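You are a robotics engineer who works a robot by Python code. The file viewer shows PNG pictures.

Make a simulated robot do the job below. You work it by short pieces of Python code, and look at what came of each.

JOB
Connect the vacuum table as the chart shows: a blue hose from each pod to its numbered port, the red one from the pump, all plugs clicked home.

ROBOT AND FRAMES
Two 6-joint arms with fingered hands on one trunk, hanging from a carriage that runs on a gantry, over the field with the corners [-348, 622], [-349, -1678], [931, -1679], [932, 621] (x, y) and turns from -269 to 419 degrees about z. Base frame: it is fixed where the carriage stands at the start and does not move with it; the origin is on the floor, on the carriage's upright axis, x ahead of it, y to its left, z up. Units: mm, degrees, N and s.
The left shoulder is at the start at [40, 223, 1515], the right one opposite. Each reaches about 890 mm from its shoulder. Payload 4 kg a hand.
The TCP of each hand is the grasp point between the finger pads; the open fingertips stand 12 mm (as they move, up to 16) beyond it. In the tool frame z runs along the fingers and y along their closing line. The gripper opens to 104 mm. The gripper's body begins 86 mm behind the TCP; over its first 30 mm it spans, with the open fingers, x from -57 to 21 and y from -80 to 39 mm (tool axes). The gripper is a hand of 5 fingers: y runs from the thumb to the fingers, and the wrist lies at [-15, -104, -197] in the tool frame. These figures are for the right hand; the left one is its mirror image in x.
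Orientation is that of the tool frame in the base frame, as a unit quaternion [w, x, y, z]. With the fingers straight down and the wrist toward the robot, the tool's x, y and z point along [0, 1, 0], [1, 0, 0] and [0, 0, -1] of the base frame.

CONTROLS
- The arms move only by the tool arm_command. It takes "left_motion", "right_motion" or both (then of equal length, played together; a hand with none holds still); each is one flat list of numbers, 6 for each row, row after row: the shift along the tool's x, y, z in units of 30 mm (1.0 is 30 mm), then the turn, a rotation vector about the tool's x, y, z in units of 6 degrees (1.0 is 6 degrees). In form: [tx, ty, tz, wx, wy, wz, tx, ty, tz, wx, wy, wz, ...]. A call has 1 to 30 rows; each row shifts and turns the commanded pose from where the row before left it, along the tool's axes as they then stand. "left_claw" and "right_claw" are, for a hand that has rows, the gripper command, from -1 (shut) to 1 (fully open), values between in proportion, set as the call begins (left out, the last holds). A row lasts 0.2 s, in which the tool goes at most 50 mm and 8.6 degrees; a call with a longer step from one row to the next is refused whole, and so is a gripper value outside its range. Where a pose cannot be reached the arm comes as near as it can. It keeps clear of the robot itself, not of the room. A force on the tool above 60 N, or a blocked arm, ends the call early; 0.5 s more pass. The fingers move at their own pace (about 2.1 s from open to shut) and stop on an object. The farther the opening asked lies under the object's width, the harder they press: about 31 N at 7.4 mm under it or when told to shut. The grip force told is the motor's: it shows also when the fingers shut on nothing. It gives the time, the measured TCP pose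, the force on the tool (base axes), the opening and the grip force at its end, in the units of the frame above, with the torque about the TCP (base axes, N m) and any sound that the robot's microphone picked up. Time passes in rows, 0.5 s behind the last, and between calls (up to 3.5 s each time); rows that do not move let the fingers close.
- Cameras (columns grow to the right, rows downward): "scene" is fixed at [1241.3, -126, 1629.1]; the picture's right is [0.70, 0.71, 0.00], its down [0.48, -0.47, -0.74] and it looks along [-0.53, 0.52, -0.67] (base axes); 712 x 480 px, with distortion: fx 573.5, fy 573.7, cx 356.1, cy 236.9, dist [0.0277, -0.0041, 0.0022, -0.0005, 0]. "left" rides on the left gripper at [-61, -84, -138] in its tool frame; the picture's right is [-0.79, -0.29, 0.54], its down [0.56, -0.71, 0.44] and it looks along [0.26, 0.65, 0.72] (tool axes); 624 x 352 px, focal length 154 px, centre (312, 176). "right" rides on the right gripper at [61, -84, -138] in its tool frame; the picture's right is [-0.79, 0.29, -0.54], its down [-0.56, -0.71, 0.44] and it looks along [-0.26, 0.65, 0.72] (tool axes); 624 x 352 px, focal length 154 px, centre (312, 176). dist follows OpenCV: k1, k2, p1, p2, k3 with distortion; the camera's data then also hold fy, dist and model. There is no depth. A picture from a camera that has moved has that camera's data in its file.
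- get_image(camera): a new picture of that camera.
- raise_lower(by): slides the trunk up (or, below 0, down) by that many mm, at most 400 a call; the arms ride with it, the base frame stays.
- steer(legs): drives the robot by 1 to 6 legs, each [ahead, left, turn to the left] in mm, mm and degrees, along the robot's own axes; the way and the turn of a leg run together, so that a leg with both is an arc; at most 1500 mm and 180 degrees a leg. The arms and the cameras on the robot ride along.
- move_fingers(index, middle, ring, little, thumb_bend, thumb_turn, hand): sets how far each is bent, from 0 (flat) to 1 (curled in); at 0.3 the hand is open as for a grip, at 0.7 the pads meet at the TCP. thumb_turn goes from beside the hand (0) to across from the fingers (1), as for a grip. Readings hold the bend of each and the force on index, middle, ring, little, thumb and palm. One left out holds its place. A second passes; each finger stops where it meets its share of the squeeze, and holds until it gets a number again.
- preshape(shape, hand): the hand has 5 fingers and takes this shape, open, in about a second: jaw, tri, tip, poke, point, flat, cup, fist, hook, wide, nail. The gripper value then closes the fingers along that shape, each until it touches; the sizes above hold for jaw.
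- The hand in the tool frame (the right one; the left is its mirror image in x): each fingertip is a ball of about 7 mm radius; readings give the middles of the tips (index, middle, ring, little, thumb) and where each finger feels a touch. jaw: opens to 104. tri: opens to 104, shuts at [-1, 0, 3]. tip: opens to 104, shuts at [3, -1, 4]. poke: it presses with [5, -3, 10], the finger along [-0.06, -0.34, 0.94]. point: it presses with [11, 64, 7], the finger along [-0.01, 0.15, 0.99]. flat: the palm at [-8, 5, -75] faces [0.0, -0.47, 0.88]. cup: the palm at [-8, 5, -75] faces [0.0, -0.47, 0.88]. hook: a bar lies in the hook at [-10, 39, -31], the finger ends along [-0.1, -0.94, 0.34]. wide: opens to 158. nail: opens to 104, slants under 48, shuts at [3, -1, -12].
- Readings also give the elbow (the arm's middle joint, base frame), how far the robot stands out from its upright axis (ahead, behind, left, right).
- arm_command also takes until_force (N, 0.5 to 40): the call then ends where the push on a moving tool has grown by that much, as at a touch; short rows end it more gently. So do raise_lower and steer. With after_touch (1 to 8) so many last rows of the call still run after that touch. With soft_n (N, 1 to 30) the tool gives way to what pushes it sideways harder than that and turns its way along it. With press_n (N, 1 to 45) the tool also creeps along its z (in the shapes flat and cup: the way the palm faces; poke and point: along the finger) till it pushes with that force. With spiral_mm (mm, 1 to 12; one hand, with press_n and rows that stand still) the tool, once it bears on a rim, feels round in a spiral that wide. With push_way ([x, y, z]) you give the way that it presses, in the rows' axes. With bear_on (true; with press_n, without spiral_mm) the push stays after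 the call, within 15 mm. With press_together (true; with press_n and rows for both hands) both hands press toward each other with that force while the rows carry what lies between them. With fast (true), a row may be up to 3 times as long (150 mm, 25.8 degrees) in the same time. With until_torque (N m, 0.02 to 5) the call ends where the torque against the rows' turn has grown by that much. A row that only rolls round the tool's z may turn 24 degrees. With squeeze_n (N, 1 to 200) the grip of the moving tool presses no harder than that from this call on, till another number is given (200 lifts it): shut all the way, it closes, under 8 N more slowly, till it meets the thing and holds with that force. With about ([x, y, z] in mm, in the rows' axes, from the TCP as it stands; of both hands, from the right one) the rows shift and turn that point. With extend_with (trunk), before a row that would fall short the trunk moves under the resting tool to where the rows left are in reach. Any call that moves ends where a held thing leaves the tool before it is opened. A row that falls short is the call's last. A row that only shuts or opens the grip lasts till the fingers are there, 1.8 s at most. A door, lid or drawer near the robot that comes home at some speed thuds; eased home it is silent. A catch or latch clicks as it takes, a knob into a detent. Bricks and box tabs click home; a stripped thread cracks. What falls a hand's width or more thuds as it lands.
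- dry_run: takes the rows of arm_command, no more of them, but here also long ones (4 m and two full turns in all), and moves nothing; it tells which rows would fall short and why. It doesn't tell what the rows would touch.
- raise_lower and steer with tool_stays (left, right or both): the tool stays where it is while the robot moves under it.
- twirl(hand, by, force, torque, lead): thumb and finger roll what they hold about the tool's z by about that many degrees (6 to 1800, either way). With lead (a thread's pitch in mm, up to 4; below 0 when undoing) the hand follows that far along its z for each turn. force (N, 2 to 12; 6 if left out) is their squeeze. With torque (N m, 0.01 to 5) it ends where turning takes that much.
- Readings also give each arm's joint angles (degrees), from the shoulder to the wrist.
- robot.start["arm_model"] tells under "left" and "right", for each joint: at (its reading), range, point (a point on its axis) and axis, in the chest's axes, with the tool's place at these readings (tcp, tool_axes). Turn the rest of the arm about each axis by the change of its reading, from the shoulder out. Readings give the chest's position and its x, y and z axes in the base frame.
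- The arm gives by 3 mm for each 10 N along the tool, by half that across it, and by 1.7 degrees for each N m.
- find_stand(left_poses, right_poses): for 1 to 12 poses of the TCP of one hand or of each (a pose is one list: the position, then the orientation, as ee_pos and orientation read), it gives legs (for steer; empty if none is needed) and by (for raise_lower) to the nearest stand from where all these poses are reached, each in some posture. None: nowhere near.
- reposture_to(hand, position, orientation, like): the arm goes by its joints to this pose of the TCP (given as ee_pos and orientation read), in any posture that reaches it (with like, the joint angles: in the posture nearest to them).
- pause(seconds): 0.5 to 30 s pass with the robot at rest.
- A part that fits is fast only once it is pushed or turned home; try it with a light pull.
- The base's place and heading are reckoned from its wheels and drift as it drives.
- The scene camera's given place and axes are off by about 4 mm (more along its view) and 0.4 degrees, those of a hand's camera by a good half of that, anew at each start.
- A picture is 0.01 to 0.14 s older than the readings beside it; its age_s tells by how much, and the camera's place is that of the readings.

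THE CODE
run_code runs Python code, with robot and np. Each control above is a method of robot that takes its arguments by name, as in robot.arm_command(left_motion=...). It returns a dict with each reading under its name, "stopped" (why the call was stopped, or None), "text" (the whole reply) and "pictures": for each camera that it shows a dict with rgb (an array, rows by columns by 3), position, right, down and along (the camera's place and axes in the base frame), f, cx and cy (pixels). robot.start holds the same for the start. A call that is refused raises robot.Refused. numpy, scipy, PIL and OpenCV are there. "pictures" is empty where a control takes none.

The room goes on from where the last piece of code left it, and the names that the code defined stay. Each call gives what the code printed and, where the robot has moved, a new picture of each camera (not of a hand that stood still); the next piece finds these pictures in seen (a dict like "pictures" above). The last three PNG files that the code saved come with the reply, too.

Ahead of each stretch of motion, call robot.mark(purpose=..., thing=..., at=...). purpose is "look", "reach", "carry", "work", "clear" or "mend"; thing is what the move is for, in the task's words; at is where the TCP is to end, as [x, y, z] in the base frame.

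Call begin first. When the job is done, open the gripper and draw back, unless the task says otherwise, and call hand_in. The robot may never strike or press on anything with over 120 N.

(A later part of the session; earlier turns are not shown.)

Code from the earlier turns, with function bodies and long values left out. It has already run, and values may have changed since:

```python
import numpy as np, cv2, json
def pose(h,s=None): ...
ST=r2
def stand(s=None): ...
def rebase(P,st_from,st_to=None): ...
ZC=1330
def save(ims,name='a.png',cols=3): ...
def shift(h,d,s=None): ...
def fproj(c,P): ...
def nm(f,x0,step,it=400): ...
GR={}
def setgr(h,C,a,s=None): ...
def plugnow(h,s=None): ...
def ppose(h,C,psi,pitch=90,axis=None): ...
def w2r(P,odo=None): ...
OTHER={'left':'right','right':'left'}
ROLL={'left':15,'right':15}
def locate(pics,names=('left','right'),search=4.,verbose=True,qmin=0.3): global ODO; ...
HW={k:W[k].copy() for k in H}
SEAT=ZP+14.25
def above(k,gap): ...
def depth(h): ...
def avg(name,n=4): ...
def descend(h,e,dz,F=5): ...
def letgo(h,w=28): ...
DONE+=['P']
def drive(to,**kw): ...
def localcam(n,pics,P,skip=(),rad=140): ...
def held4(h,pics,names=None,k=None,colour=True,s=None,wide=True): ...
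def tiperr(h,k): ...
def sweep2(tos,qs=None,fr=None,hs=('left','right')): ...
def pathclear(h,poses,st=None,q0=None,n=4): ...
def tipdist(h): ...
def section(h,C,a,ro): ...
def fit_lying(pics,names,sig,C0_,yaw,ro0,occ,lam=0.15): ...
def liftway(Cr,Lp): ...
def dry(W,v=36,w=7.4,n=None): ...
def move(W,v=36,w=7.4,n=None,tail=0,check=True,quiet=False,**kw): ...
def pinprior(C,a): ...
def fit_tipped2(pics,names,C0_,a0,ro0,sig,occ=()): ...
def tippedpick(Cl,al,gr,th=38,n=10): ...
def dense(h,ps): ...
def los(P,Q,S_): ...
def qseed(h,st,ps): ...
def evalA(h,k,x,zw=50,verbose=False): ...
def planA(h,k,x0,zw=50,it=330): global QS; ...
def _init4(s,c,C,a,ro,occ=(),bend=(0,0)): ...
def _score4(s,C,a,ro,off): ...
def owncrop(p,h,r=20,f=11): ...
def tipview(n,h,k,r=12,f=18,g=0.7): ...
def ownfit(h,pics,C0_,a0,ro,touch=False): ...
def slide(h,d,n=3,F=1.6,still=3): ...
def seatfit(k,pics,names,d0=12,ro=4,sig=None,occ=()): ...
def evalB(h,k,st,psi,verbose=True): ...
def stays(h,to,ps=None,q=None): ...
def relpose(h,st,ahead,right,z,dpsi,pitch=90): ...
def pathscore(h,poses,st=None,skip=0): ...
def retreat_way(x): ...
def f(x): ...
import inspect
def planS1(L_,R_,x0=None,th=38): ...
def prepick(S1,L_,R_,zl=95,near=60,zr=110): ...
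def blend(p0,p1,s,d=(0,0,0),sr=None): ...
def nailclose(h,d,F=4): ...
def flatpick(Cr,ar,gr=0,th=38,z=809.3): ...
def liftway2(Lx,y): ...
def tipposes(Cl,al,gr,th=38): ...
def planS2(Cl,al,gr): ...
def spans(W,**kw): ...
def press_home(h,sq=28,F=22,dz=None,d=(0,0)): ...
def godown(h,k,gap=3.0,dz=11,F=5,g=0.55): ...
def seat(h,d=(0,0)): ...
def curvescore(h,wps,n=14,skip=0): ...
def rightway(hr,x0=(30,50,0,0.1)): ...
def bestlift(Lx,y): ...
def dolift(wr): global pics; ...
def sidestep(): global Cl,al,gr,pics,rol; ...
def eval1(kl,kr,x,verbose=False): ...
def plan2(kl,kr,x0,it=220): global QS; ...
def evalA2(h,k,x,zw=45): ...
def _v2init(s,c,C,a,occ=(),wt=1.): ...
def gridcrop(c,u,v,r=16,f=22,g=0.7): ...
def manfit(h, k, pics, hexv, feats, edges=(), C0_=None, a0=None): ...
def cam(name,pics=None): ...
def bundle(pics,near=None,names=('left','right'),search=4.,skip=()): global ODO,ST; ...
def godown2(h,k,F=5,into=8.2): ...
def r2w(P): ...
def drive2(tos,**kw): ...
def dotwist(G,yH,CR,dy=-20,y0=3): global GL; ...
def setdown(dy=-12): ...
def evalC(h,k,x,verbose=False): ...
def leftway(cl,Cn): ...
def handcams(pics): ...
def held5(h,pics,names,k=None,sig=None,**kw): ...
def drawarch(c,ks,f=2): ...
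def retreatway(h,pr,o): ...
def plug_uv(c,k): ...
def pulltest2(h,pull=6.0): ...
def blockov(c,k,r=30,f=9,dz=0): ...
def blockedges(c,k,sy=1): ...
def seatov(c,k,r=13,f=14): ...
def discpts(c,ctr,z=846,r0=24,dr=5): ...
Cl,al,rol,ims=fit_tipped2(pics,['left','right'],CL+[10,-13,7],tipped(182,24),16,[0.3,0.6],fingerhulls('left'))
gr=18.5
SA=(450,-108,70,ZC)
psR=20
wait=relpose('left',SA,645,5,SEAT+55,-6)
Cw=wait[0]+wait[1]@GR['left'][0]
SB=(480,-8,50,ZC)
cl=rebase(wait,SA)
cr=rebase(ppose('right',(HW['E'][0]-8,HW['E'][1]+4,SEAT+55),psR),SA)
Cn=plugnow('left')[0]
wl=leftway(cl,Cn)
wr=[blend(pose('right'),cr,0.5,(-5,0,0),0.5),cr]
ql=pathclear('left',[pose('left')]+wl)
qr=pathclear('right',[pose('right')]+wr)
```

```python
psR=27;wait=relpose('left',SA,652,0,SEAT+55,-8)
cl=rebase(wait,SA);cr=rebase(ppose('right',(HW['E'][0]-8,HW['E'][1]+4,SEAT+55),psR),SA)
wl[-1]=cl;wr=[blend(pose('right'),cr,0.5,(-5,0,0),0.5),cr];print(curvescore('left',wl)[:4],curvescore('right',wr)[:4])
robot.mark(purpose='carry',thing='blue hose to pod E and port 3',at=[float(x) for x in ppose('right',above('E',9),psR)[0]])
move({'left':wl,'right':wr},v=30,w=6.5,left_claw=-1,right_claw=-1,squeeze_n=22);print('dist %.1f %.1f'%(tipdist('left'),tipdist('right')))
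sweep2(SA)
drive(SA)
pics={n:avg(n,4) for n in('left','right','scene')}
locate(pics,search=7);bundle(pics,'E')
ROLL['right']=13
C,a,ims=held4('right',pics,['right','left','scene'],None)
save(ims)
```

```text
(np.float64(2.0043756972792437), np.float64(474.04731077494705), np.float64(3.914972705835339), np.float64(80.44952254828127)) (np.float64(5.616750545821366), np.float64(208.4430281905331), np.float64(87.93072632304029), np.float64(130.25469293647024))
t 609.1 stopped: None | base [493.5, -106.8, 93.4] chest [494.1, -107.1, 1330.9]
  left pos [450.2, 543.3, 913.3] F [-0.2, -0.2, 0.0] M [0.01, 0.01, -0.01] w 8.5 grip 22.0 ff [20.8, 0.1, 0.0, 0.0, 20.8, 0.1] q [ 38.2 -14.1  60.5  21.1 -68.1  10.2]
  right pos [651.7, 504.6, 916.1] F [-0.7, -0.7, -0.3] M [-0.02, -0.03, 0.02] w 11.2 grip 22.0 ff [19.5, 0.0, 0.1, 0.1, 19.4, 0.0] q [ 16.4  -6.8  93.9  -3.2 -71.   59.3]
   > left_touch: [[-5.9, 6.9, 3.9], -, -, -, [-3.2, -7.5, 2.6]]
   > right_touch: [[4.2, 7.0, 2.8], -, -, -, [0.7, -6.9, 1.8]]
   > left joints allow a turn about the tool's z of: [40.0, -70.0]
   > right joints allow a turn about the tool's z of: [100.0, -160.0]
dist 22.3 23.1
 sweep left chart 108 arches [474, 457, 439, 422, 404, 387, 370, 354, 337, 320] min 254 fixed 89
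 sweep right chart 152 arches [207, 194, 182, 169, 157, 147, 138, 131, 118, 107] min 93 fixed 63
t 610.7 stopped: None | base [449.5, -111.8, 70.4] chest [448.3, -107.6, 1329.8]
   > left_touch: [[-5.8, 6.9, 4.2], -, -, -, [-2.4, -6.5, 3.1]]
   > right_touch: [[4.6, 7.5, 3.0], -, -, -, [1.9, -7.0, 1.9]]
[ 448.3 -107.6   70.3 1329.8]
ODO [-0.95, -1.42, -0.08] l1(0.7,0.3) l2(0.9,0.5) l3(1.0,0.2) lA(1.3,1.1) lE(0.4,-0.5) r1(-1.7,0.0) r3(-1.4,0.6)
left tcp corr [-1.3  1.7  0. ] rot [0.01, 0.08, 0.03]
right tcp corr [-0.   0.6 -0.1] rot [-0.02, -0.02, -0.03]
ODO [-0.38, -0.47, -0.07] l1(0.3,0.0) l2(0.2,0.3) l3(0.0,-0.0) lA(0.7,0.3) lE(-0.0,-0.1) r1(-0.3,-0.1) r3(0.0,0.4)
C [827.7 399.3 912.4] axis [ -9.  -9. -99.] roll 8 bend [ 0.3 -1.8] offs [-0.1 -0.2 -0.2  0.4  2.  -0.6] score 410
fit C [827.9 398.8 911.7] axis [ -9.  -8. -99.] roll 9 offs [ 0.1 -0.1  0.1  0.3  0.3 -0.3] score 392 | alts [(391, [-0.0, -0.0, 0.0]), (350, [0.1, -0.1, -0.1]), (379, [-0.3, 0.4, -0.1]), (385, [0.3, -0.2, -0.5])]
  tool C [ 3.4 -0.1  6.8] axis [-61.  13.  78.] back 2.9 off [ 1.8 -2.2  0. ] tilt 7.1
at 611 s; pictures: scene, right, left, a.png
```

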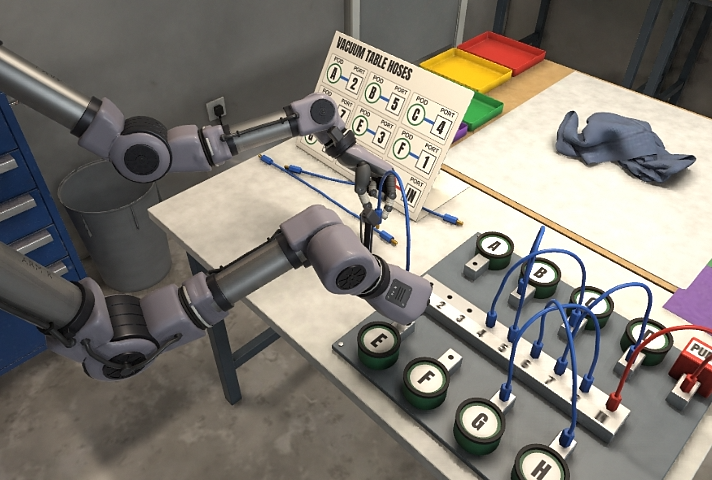

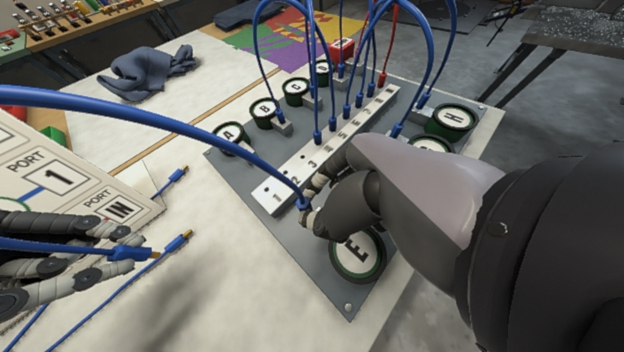

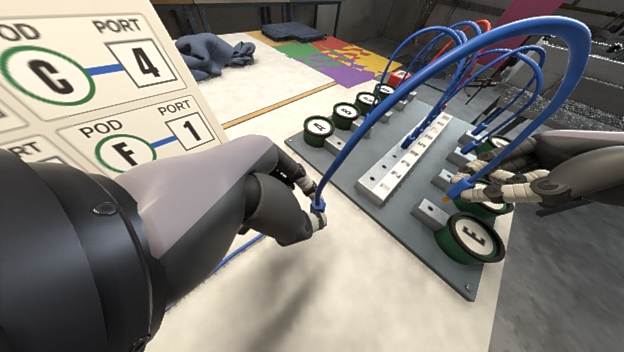

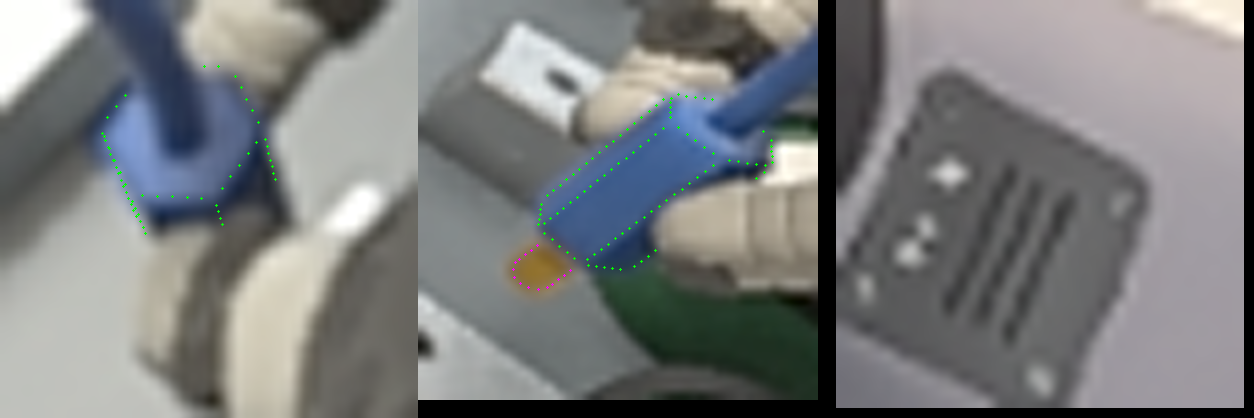

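```python
setgr('right',C,a)
Cl_,al_,il=held4('left',pics,['left','right','scene'],None);setgr('left',Cl_,al_)
hr=ppose('right',above('E',8),psR);print(curvescore('right',[hr])[:3])
move({'right':[hr]},v=18,w=4,tail=1);print('dist %.1f'%tipdist('right'))
pics={n:avg(n,6) for n in('left','right')}
bundle(pics,'E')
C,a,ims=held4('right',pics,None,'E',colour=False,wide=False)
save(ims+il,cols=3)
```

```text
C [665.  505.9 911. ] axis [   1.   -5. -100.] roll 24 bend [-2.   2.2] offs [ 0.  -0.  -0.4  0.5  0.5  0. ] score 824
fit C [665.  504.9 911.3] axis [  6.  -8. -99.] roll 18 offs [-0.1 -0.3 -0.5  0.1  0.7  0.2] score 808 | alts [(755, [0.2, 0.1, 0.2]), (780, [-0.5, 0.4, -0.4]), (696, [-0.7, 0.9, -0.4]), (719, [0.1, 0.1, 0.2])]
  tool C [-1.4 -1.6  4.1] axis [53.  9. 84.] back 2.1 off [1.7 0.3 0.1] tilt 5.8 
(np.float64(5.657983093174361), np.float64(95.788485645988), np.float64(28.030590373958034))
t 612.3 stopped: None | base [449.8, -111.8, 70.4] chest [448.4, -107.3, 1329.8]
  right pos [844.9, 385.8, 880.3] F [0.2, -0.5, 0.1] M [0.01, 0.0, 0.01] w 11.2 grip 21.8 ff [19.3, 0.1, 0.1, 0.0, 19.2, 0.1] q [ 11.3  -6.1  91.3  -5.2 -57.2  58.3]
   > left_touch: [[-6.4, 7.3, 4.4], -, -, -, [-1.9, -6.6, 2.7]]
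   > right_touch: [[5.3, 7.2, 2.7], -, -, -, [1.5, -6.7, 2.4]]
   > right joints allow a turn about the tool's z of: [130.0, -200.0]
dist 23.0
left tcp corr [-0.2  1.9 -0.5] rot [0.05, 0.03, 0.09]
right tcp corr [ 0.1 -1.8 -1.1] rot [-0.11, 0.01, -0.02]
ODO [0.16, -0.42, -0.02] l1(0.3,0.1) l2(0.2,0.4) l3(-0.1,0.0) lA(0.7,0.5) lE(-0.0,-0.3) lF(-0.5,-0.1) r1(0.1,0.4) r3(0.1,0.7)
  local left [-0.03, -0.03] 4
fit C [840.8 389.6 876.2] axis [  -0.   -2. -100.] roll 11 offs [0.  0.1 0.1 0.3] score 370 | alts [(372, [0.1, 0.0, -0.0]), (368, [-0.1, -0.1, -0.3])]
  tool C [ 3.5 -0.8  6.7] axis [-63.  12.  77.] back 2.7 off [ 2.4 -2.   0. ] tilt 1.1 tip-hole [ 0.4 -2.1  7.7]
at 613 s; pictures: scene, right, a.png
```

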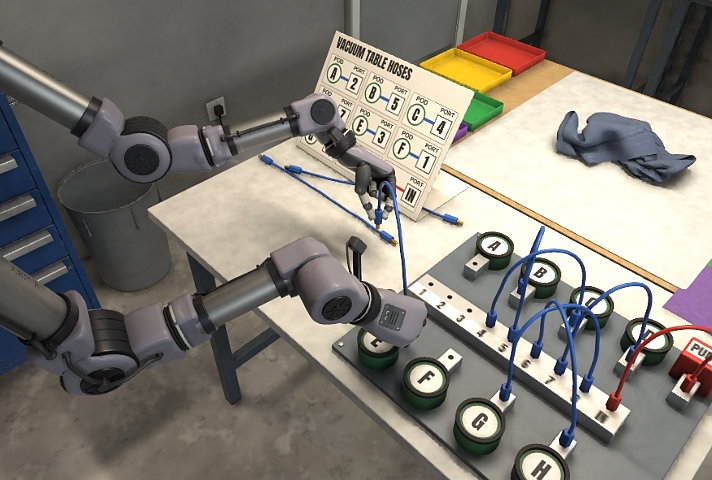

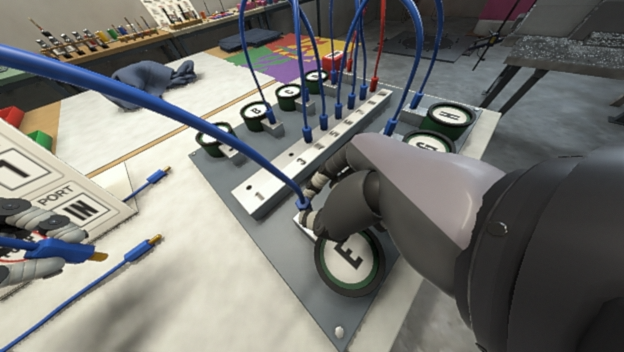

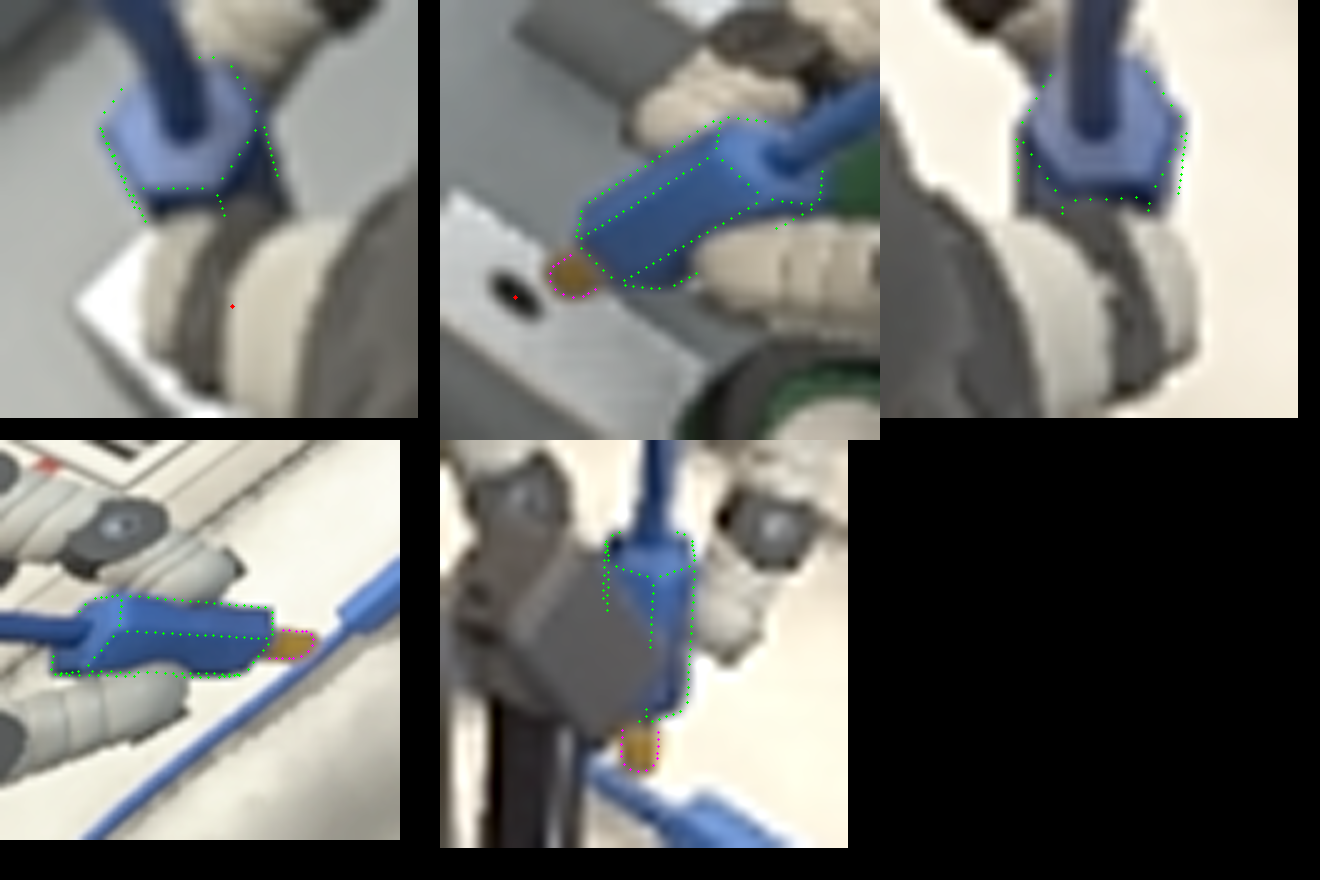

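```python
setgr('right',C+[-0.2,-0.3,0],a)
r=godown2('right','E')
```

```text
err [-0.2  2.4 -7.7]
t 614.3 stopped: stopped in row 6 (right hand): the force on the tool changed by as much as was asked; the commanded pose now lies on the row's line, as far along as the tool got | base [449.8, -111.8, 70.4] chest [448.6, -107.2, 1329.7]
  right pos [846.4, 388.8, 872.7] F [-0.1, 0.6, 0.7] M [-0.01, -0.03, -0.04] w 11.3 grip 22.1 ff [20.0, 0.0, 0.0, 0.0, 19.9, 0.0] q [ 11.7  -6.   89.4  -5.2 -55.4  58.5]
   > left_touch: [[-4.2, 6.5, 3.7], -, -, -, [-0.2, -6.4, 2.8]]
   > right_touch: [[4.6, 7.4, 3.4], -, -, -, [1.6, -7.5, 1.6]]
   > right joints allow a turn about the tool's z of: [130.0, -160.0]
   > stopped in row 6 (right hand): the force on the tool changed by as much as was asked; the commanded pose now lies on the row's line, as far along as the tool got
depth -1.2 tiperr [-1.7 -2.5 -1.2] dist 23.0
at 614 s; pictures: scene, right
```

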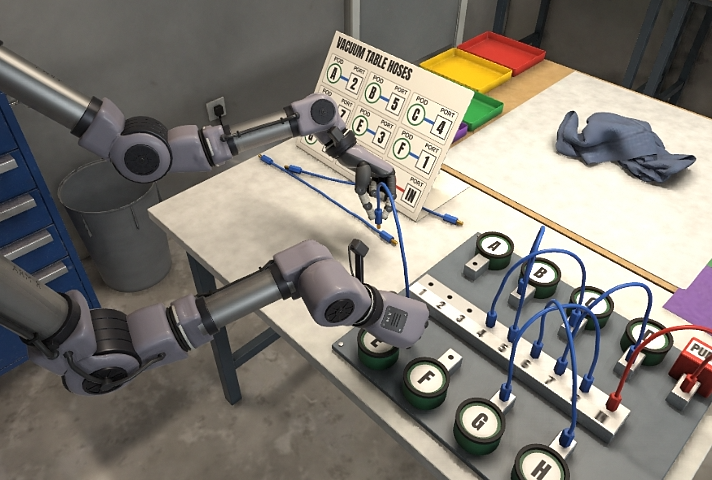

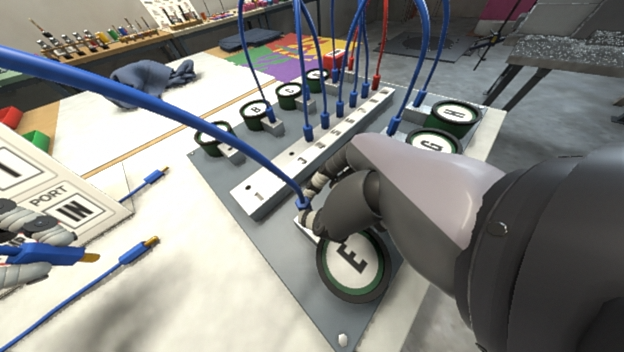

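```python
def rimcheck(h,k,other):
    global pics
    pics={n:avg(n,6) for n in set([h,OTHER[h],other])};bundle(pics,k,skip=(k,))
    C,a,ims=held4(h,pics,[h,other],k,colour=False,wide=False)
    c=localcam(other,pics,w2r(HW[k]),skip=(k,))[0];H_=w2r(HW[k])
    for d in([0,0,0],[0,0,3],[2,0,3],[0,2,3]): print(d,fproj(c,H_+d)[0])
    u=np.round(fproj(c,H_+[0,0,6])[0]).astype(int);save([gridcrop(pics[other],u[0],u[1],10,28)]+ims);return C,a
C,a=rimcheck('right','E','left')
```

```text
left tcp corr [-0.4  1.5 -0.3] rot [0.03, 0.03, 0.05]
right tcp corr [-0.1 -0.7 -0.6] rot [-0.05, -0.01, -0.02]
ODO [0.1, -0.04, -0.01] l1(0.1,-0.3) l2(0.1,0.0) l3(-0.1,-0.4) lA(0.5,0.2) r1(0.0,0.2) r3(-0.1,0.5)
  local left [0.09, 0.04] 3
fit C [841.6 393.5 870.2] axis [  -2.   -3. -100.] roll 8 offs [-0.1  0.   0.1  0.3] score 331 | alts [(315, [0.1, -0.1, -0.0]), (315, [0.1, -0.2, -0.1])]
  tool C [ 4.1 -1.4  6. ] axis [-63.  10.  77.] back 1.7 off [ 2.7 -1.8 -0. ] tilt 2.3 tip-hole [0.5 1.8 1.6]
  local left [0.09, 0.04] 3
[0, 0, 0] [429. 208.]
[0, 0, 3] [430.2 207.2]
[2, 0, 3] [430.6 206.5]
[0, 2, 3] [429.1 206.4]
at 614 s; pictures: a.png
```

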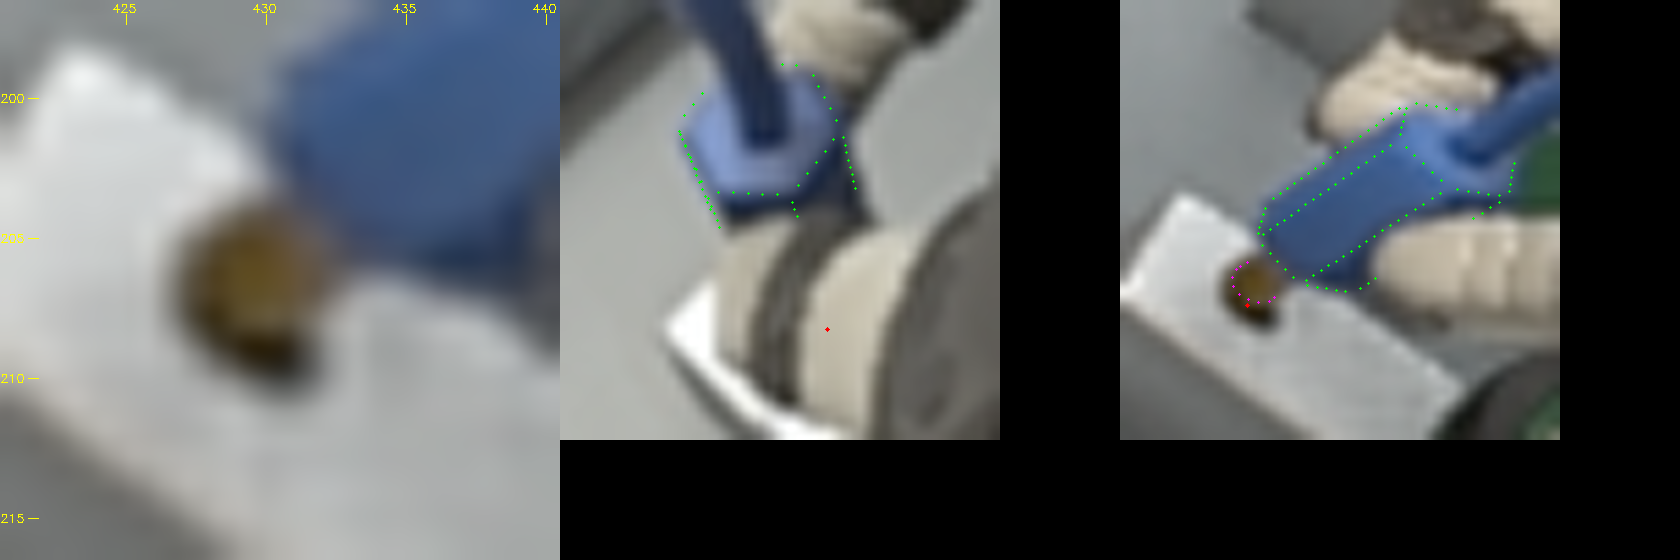

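```python
setgr('right',C,a);z0=depth('right')
r=slide('right',(-1.0,-1.7),n=3,F=2.0,still=4);print(tiperr('right','E'))
if depth('right')-z0>3.2: descend('right',(0,0),6.0,5)
pics={n:avg(n,3) for n in('left',)};save([gridcrop(pics['left'],433,205,12,24)])
```

```text
F [-1.4, -0.2, 0.8] depth -1.2 615.9 None
[ 1.4 -0.6 -1.2]
at 616 s; pictures: scene, a.png
```

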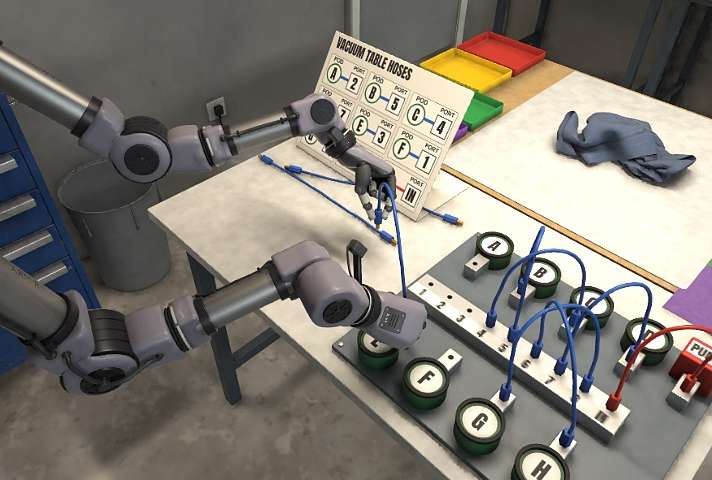

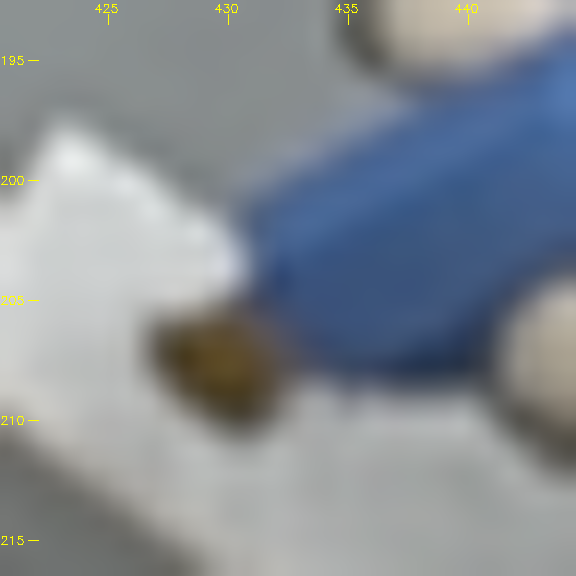

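```python
r=descend('right',(0,0),7.5,5);print(tiperr('right','E'))
pics={n:avg(n,3) for n in('left',)};save([gridcrop(pics['left'],433,205,12,24)])
```

```text
t 617.2 stopped: None | base [449.8, -111.8, 70.4] chest [448.4, -107.3, 1329.8]
  right pos [844.7, 386.9, 865.4] F [-0.7, -0.9, 5.1] M [-0.01, 0.06, 0.02] w 10.5 grip 24.9 ff [22.6, 0.0, 0.0, 0.0, 24.3, 0.0] q [ 11.2  -6.   88.6  -5.3 -54.1  58.6]
   > left_touch: [[-4.1, 5.9, 4.2], -, -, -, [-1.6, -6.9, 1.6]]
   > right_touch: [[4.8, 7.3, 3.9], -, -, -, [-0.5, -6.6, 1.6]]
   > right joints allow a turn about the tool's z of: [130.0, -150.0]
right tips [ 6.  10.   2.2] [ -1.  -11.2   2.3] bend [0.68, 1.0, 1.0, 1.0, 0.66, 1.0] ff [22.6, 0.0, 0.0, 0.0, 24.3, 0.0] w 10.5 grip 24.9 ['right_touch: [[4.8, 7.3, 3.9], -, -, -, [-0.5, -6.6, 1.6]]']
depth 5.1 tip xy [839.3 391.5]
[ 1.1 -0.7  5.1]
at 618 s; pictures: scene, right, a.png
```

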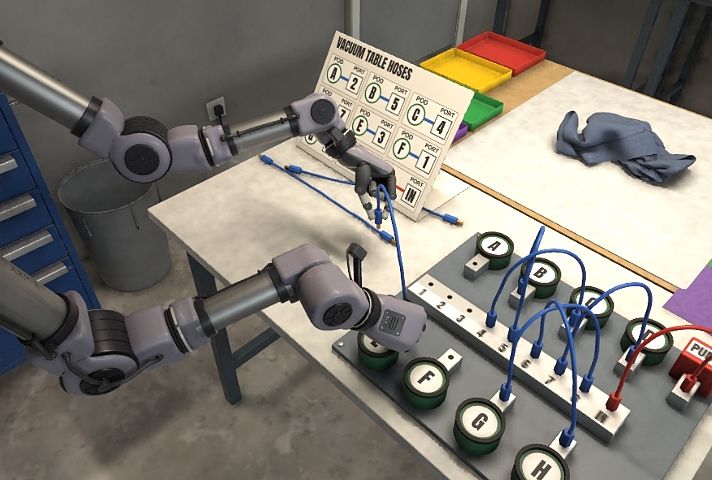

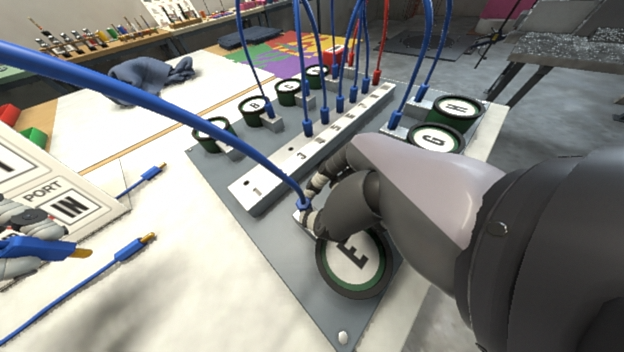

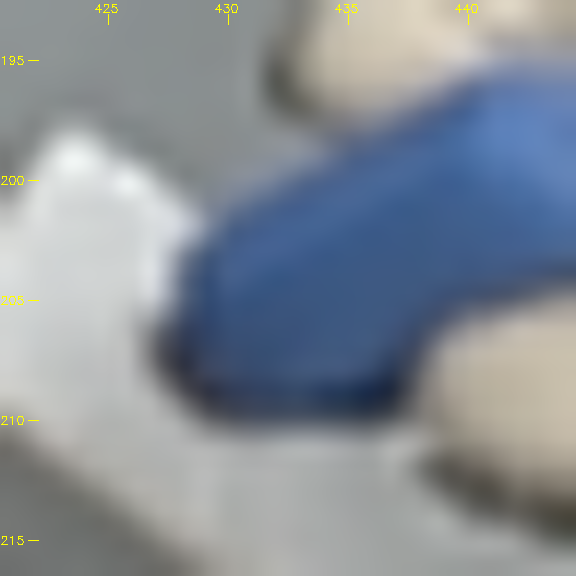

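```python
seat('right')
```

```text
t 620.4 stopped: stopped in row 10 (right hand): the force on the tool changed by as much as was asked; the commanded pose now lies on the row's line, as far along as the tool got | base [449.8, -111.7, 70.4] chest [449.7, -109.2, 1331.3]
  right pos [845.3, 389.1, 857.1] F [-1.6, 1.5, 4.7] M [-0.02, 0.05, -0.04] w 11.8 grip 27.7 ff [25.0, 0.1, 0.0, 0.0, 25.4, 0.1] q [ 11.2  -5.7  87.   -5.1 -52.4  59. ]
   > left_touch: [[-4.7, 6.4, 3.9], -, -, -, [-1.7, -7.2, 1.6]]
   > right_touch: [[5.1, 5.9, 1.7], -, -, -, [-0.4, -8.5, 2.2]]
   > right joints allow a turn about the tool's z of: [140.0, -140.0]
   > heard: snap
   > stopped in row 10 (right hand): the force on the tool changed by as much as was asked; the commanded pose now lies on the row's line, as far along as the tool got
right tips [6.7 8.6 2.1] [ -2.3 -13.    1.6] bend [0.7, 1.0, 1.0, 1.0, 0.64, 1.0] ff [25.0, 0.1, 0.0, 0.0, 25.4, 0.1] w 11.8 grip 27.7 ['right_touch: [[5.1, 5.9, 1.7], -, -, -, [-0.4, -8.5, 2.2]]']
depth 13.4
pull 5.7 mm: F [-0.1, 3.3, -5.9] depth 13.4 -> 12.1 w 11.0 []
at 622 s; pictures: scene, right
```

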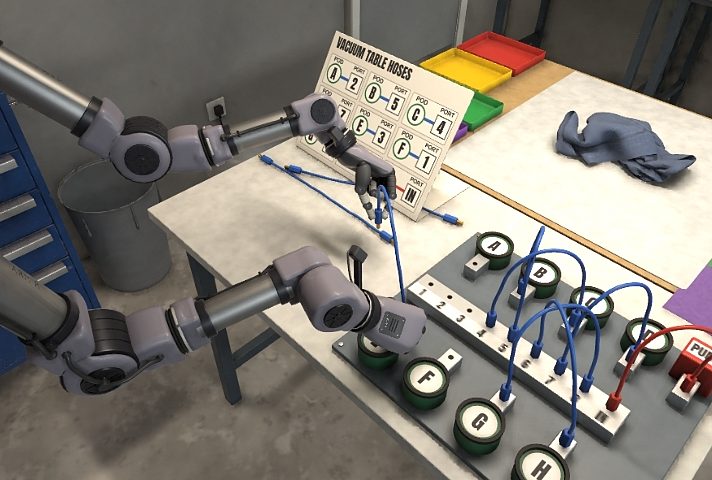

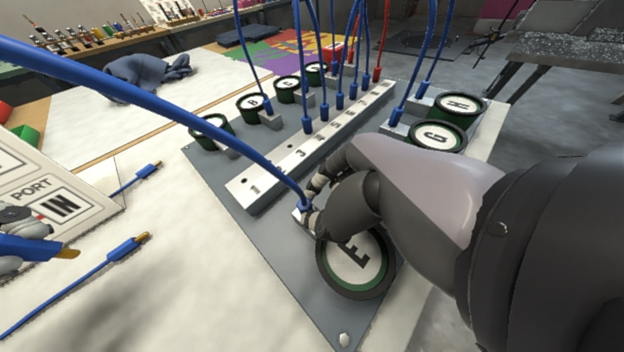

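```python
DONE.append('E')
o=pose('right')[1]@np.array([0,0,-1.]);o[2]=0;o/=np.linalg.norm(o)
pr=relpose('right',stand(),490,240,908,-5);SB=(474,-12,50.5,ZC);print(o,pr[0],rebase(pr,stand(),SB)[0],rebase(pose('left'),stand(),SB)[0])
wr=retreatway('right',pr,o);qr=pathclear('right',[pose('right')]+wr);sweep2(SB,{'right':qr})
QS={'left':np.array([45,-12,45,24,-58,7.])}
for p in(34,38,42): evalC('left','3',[*SB[:3],p],True)
```

```text
[ 0.6 -0.8  0. ] [847.8 269.5 909.9] [977.  209.6 908.5] [883.4 495.2 913.1]
[19.4 -4.6 26.4  0.1  1.9] (np.float64(7.620475684786761), np.float64(100.20314312940539), np.float64(5.073979388066743), np.float64(329.7406559456576))
 path right margin 6.3 arches [97, 98, 99, 100, 101, 107, 114, 121, 125, 135, 146, 155, 162] fixed [2, 2, 3, 4, 6, 16, 24, 34, 44, 48, 50, 52, 54] chart 316
 sweep left chart 129 arches [257, 240, 223, 206, 188, 170, 153, 136, 120, 102] min 34 fixed 50
 sweep right chart 413 arches [162, 159, 156, 149, 143, 138, 134, 132, 130, 130] min 131 fixed 55
[474. -12.  50.  34.] marg 7.9 clear 7 arches 14 chart 181 [ 51. -13.  28.  28. -52.  -8.]
[474. -12.  50.  38.] marg 6.2 clear 7 arches 16 chart 187 [ 47. -14.  36.  24. -53.  -2.]
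[474. -12.  50.  42.] marg 4.4 clear 7 arches 17 chart 193 [ 43. -15.  41.  19. -52.   4.]
at 622 s; pictures: none, as the robot has not moved
```

```python
SB=(481,-10,50.3,ZC);psL=39
robot.mark(purpose='clear',thing='blue hose plug in pod E',at=[float(x) for x in pr[0]])
o=letgo('right',23)
move({'right':[shift('right',o*14+[0,0,14]),blend(pose('right'),pr,0.45,(6,-4,20),0.35),pr]})
sweep2(SB)
robot.mark(purpose='carry',thing='blue hose plug to port 3',at=[float(x) for x in ppose('left',above('3',8),psL)[0]])
drive(SB);print('dist %.1f'%tipdist('left'))
pics={n:avg(n,4) for n in('left','right','scene')}
locate(pics,search=7);bundle(pics,'3')
C,a,ims=held4('left',pics,['left','scene','right'],'3')
save(ims)
```

```text
open 21.9 623.6
t 625.5 stopped: None | base [449.8, -111.8, 70.4] chest [449.8, -109.5, 1331.5]
  right pos [848.9, 268.7, 913.7] F [1.2, 1.5, -0.4] M [0.01, -0.01, 0.01] w 21.9 grip 0.0 ff [0.0, 0.1, 0.1, 0.0, 0.0, 0.1] q [ -0.1  22.4 111.   47.5 -66.8  27.8]
   > left_touch: [[-5.1, 7.7, 3.9], -, -, -, [-1.0, -7.6, 2.2]]
   > right joints allow a turn about the tool's z of: [70.0, -110.0]
 sweep left chart 129 arches [257, 239, 221, 203, 185, 167, 149, 131, 114, 96] min 25 fixed 45
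 sweep right chart 417 arches [164, 160, 156, 149, 143, 138, 134, 131, 130, 130] min 131 fixed 60
t 627.5 stopped: None | base [477.5, -8.3, 50.1] chest [481.8, -10.7, 1330.3]
   > left_touch: [[-5.1, 7.0, 3.4], -, -, -, [-0.8, -6.2, 2.1]]
[ 481.8  -10.7   50.1 1330.3]
dist 23.5
ODO [-0.05, -1.96, -0.05] l1(0.1,-0.2) l2(0.1,0.4) lF(0.0,-0.4) r1(-0.1,0.1) r2(-0.1,0.7) r3(-0.3,0.4) r6(0.7,4.7) rF(0.1,0.1)
left tcp corr [ 0.2  0.1 -0. ] rot [-0.0, 0.0, 0.01]
right tcp corr [0.  0.2 0.5] rot [0.01, 0.0, -0.0]
ODO [0.04, -1.88, -0.02] l1(0.0,-0.2) l2(-0.0,0.4) lF(-0.1,-0.2) r1(0.2,-0.3) r2(0.1,0.3) r3(-0.2,-0.0) rF(0.2,-0.2)
  local scene [0.05, -0.05] 3
  local right [0.05, -0.03] 3
C [896.2 492.2 911.2] axis [   4.   -7. -100.] roll 14 bend [-0.9  1.4] offs [-0.  -0.1 -0.1 -0.   0.1  0. ] score 375
fit C [896.3 492.1 911. ] axis [   4.   -8. -100.] roll -5 offs [ 0.  -0.2 -0.1  0.1 -0.1  0.2] score 501 | alts [(461, [0.2, -0.2, 0.5]), (497, [0.1, -0.1, -0.0]), (481, [-0.3, 0.7, -0.9]), (449, [0.2, -0.2, 0.6])]
  tool C [-1.6 -0.6  4.1] axis [53. 12. 84.] back 2.2 off [ 0.2 -0.4  0. ] tilt 5.1 tip-hole [-8.3 -6.8 42.5]
at 627 s; pictures: scene, right, left, a.png
```

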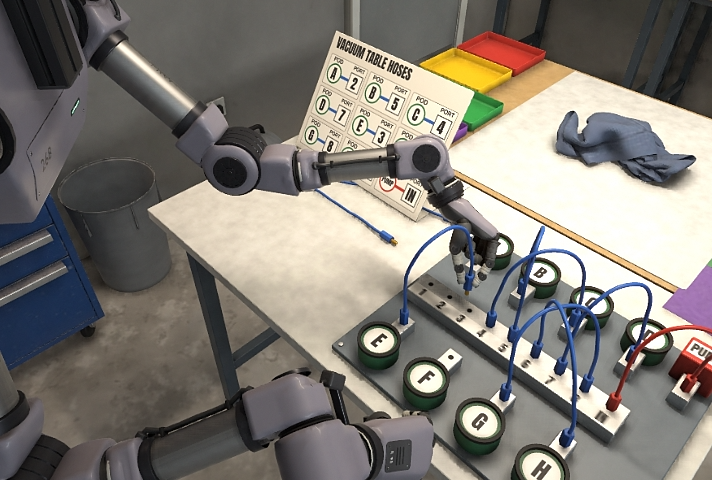

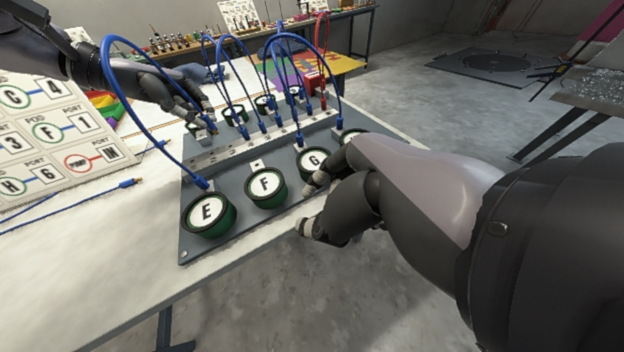

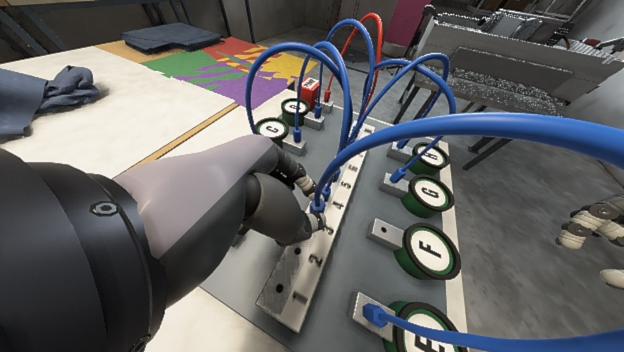

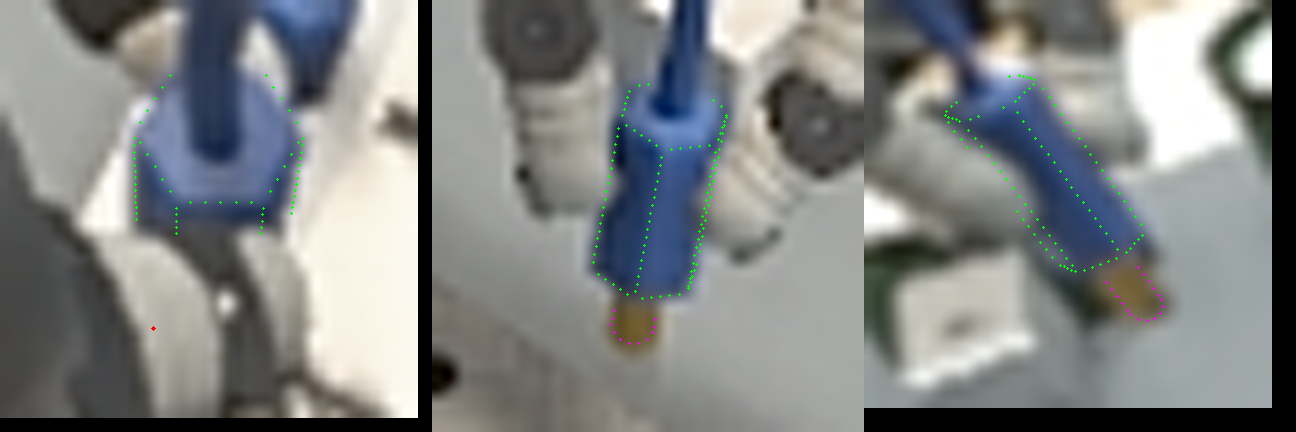

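```python
setgr('left',C,a);hl=ppose('left',above('3',8),psL);print(curvescore('left',[hl])[:3])
move({'left':[hl]},v=16,w=4,tail=1);print('dist %.1f'%tipdist('left'))
pics={n:avg(n,6) for n in('left','right','scene')}
bundle(pics,'3',skip=('3',))
C,a,ims=held4('left',pics,['left','scene','right'],'3',colour=False,wide=False)
save(ims)
```

```text
(np.float64(6.1694136752126525), np.float64(18.843496415224372), np.float64(14.28543195472199))
t 628.8 stopped: None | base [477.6, -7.9, 50.1] chest [481.7, -10.6, 1330.3]
  left pos [904.2, 498.2, 879.9] F [0.0, -0.2, -0.8] M [-0.01, 0.01, 0.03] w 9.3 grip 22.1 ff [21.4, 0.0, 0.0, 0.0, 21.3, 0.0] q [ 42.3 -14.6  48.1  19.5 -60.5   3.6]
   > left_touch: [[-5.2, 7.3, 3.9], -, -, -, [-1.2, -7.2, 1.5]]
   > left joints allow a turn about the tool's z of: [30.0, -50.0]
dist 23.5
left tcp corr [0.4 0.8 0.1] rot [0.01, -0.01, 0.02]
right tcp corr [-0.3  0.2  0.5] rot [0.01, 0.03, 0.02]
ODO [0.4, -1.48, 0.05] l1(-0.0,-0.2) l2(-0.0,0.7) lF(0.0,-0.4) r1(0.0,-0.3) r2(0.1,0.1) rF(0.2,0.2)
  local scene [0.07, -0.07] 3
  local right [0.04, -0.02] 3
fit C [906.5 495.8 877.5] axis [   1.   -0. -100.] roll -9 offs [ 0.  -0.2 -0.1 -0.  -0.   0.2] score 435 | alts [(428, [-0.1, 0.1, 0.2]), (432, [0.1, -0.2, -0.0])]
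  tool C [-1.8 -0.3  4.2] axis [52. 13. 85.] back 2.2 off [-0.1 -0.4 -0. ] tilt 0.8 tip-hole [ 1.4 -0.4  8.9]
at 629 s; pictures: scene, left, a.png
```

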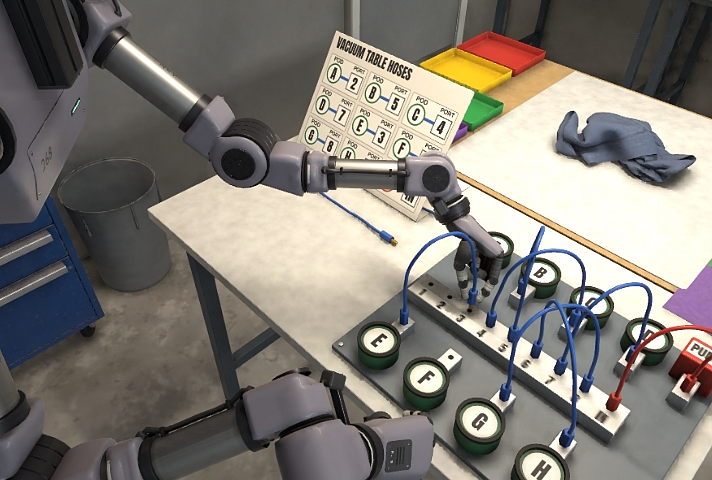

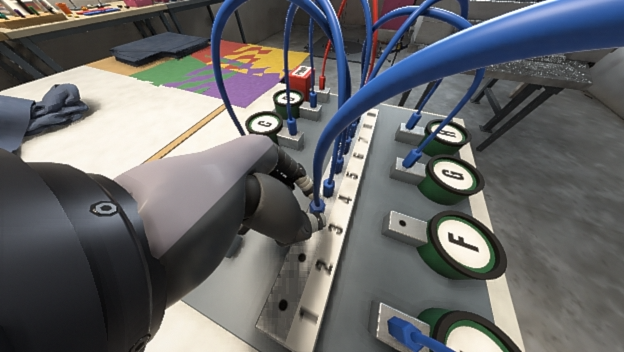

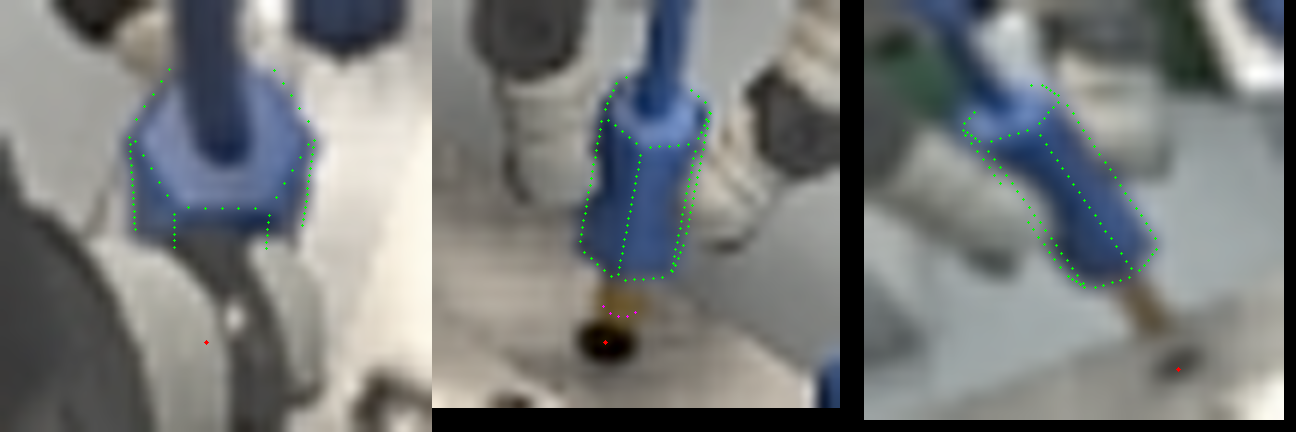

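```python
setgr('left',C+[-0.3,0.1,0],a)
r=godown2('left','3')
```

```text
err [-1.1  0.3 -8.9]
t 630.8 stopped: None | base [477.6, -7.9, 50.1] chest [481.9, -10.4, 1330.3]
  left pos [903.5, 499.5, 864.7] F [0.1, -0.2, 1.9] M [-0.04, 0.0, 0.0] w 9.3 grip 21.7 ff [22.2, 0.1, 0.0, 0.0, 22.2, 0.0] q [ 43.2 -14.   43.8  21.  -57.4   2. ]
   > left_touch: [[-4.7, 6.7, 4.4], -, -, -, [-1.4, -6.8, 2.8]]
   > left joints allow a turn about the tool's z of: [20.0, -50.0]
depth 6.4 tiperr [-0.1 -0.1  6.4] dist 22.8
at 631 s; pictures: scene, left
```

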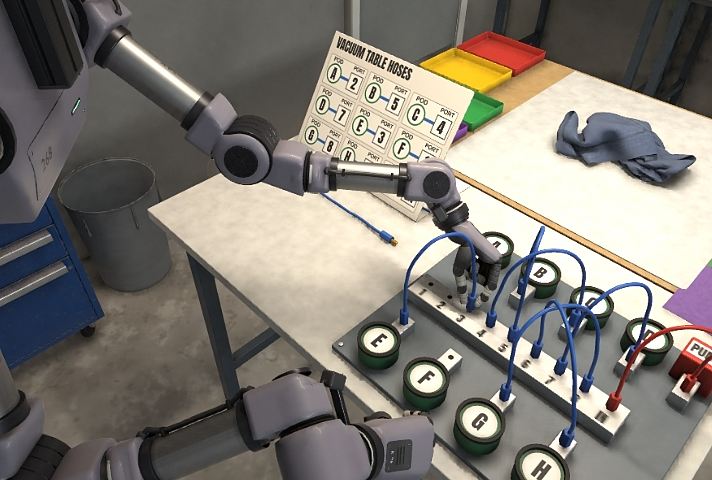

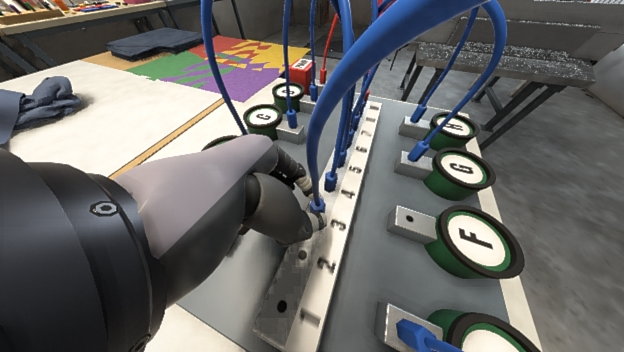

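```python
def seat(h,d=(0,0)):
    r=press_home(h,28,min(23,25-ST[h+'_contact_force'][2]),dz=(14.3-depth(h))+11,d=d)
    if 'heard: snap' in r['text']: pulltest2(h,6.0);return True
    print('NO SNAP');return False
seat('left')
```

```text
t 633.6 stopped: stopped in row 10 (left hand): the force on the tool changed by as much as was asked; the commanded pose now lies on the row's line, as far along as the tool got | base [477.7, -7.9, 50.1] chest [481.7, -10.8, 1330.1]
  left pos [907.0, 499.5, 857.2] F [-2.1, -2.8, 5.7] M [-0.06, 0.09, 0.05] w 8.6 grip 28.0 ff [23.5, 0.0, 0.0, 0.0, 26.6, 0.1] q [ 44.7 -13.7  39.6  22.7 -54.8   0.8]
   > left_touch: [[-4.8, 4.2, 2.6], -, -, -, [1.3, -8.5, 2.4]]
   > left joints allow a turn about the tool's z of: [10.0, -50.0]
   > heard: snap
   > stopped in row 10 (left hand): the force on the tool changed by as much as was asked; the commanded pose now lies on the row's line, as far along as the tool got
left tips [-5.9  7.   3.1] [  2.6 -14.5   3. ] bend [0.7, 1.0, 1.0, 1.0, 0.65, 1.0] ff [23.5, 0.0, 0.0, 0.0, 26.6, 0.1] w 8.6 grip 28.0 ['left_touch: [[-4.8, 4.2, 2.6], -, -, -, [1.3, -8.5, 2.4]]']
depth 13.8
pull 6.2 mm: F [0.2, -0.8, -7.3] depth 13.8 -> 13.2 w 8.0 []
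at 635 s; pictures: scene, left
```

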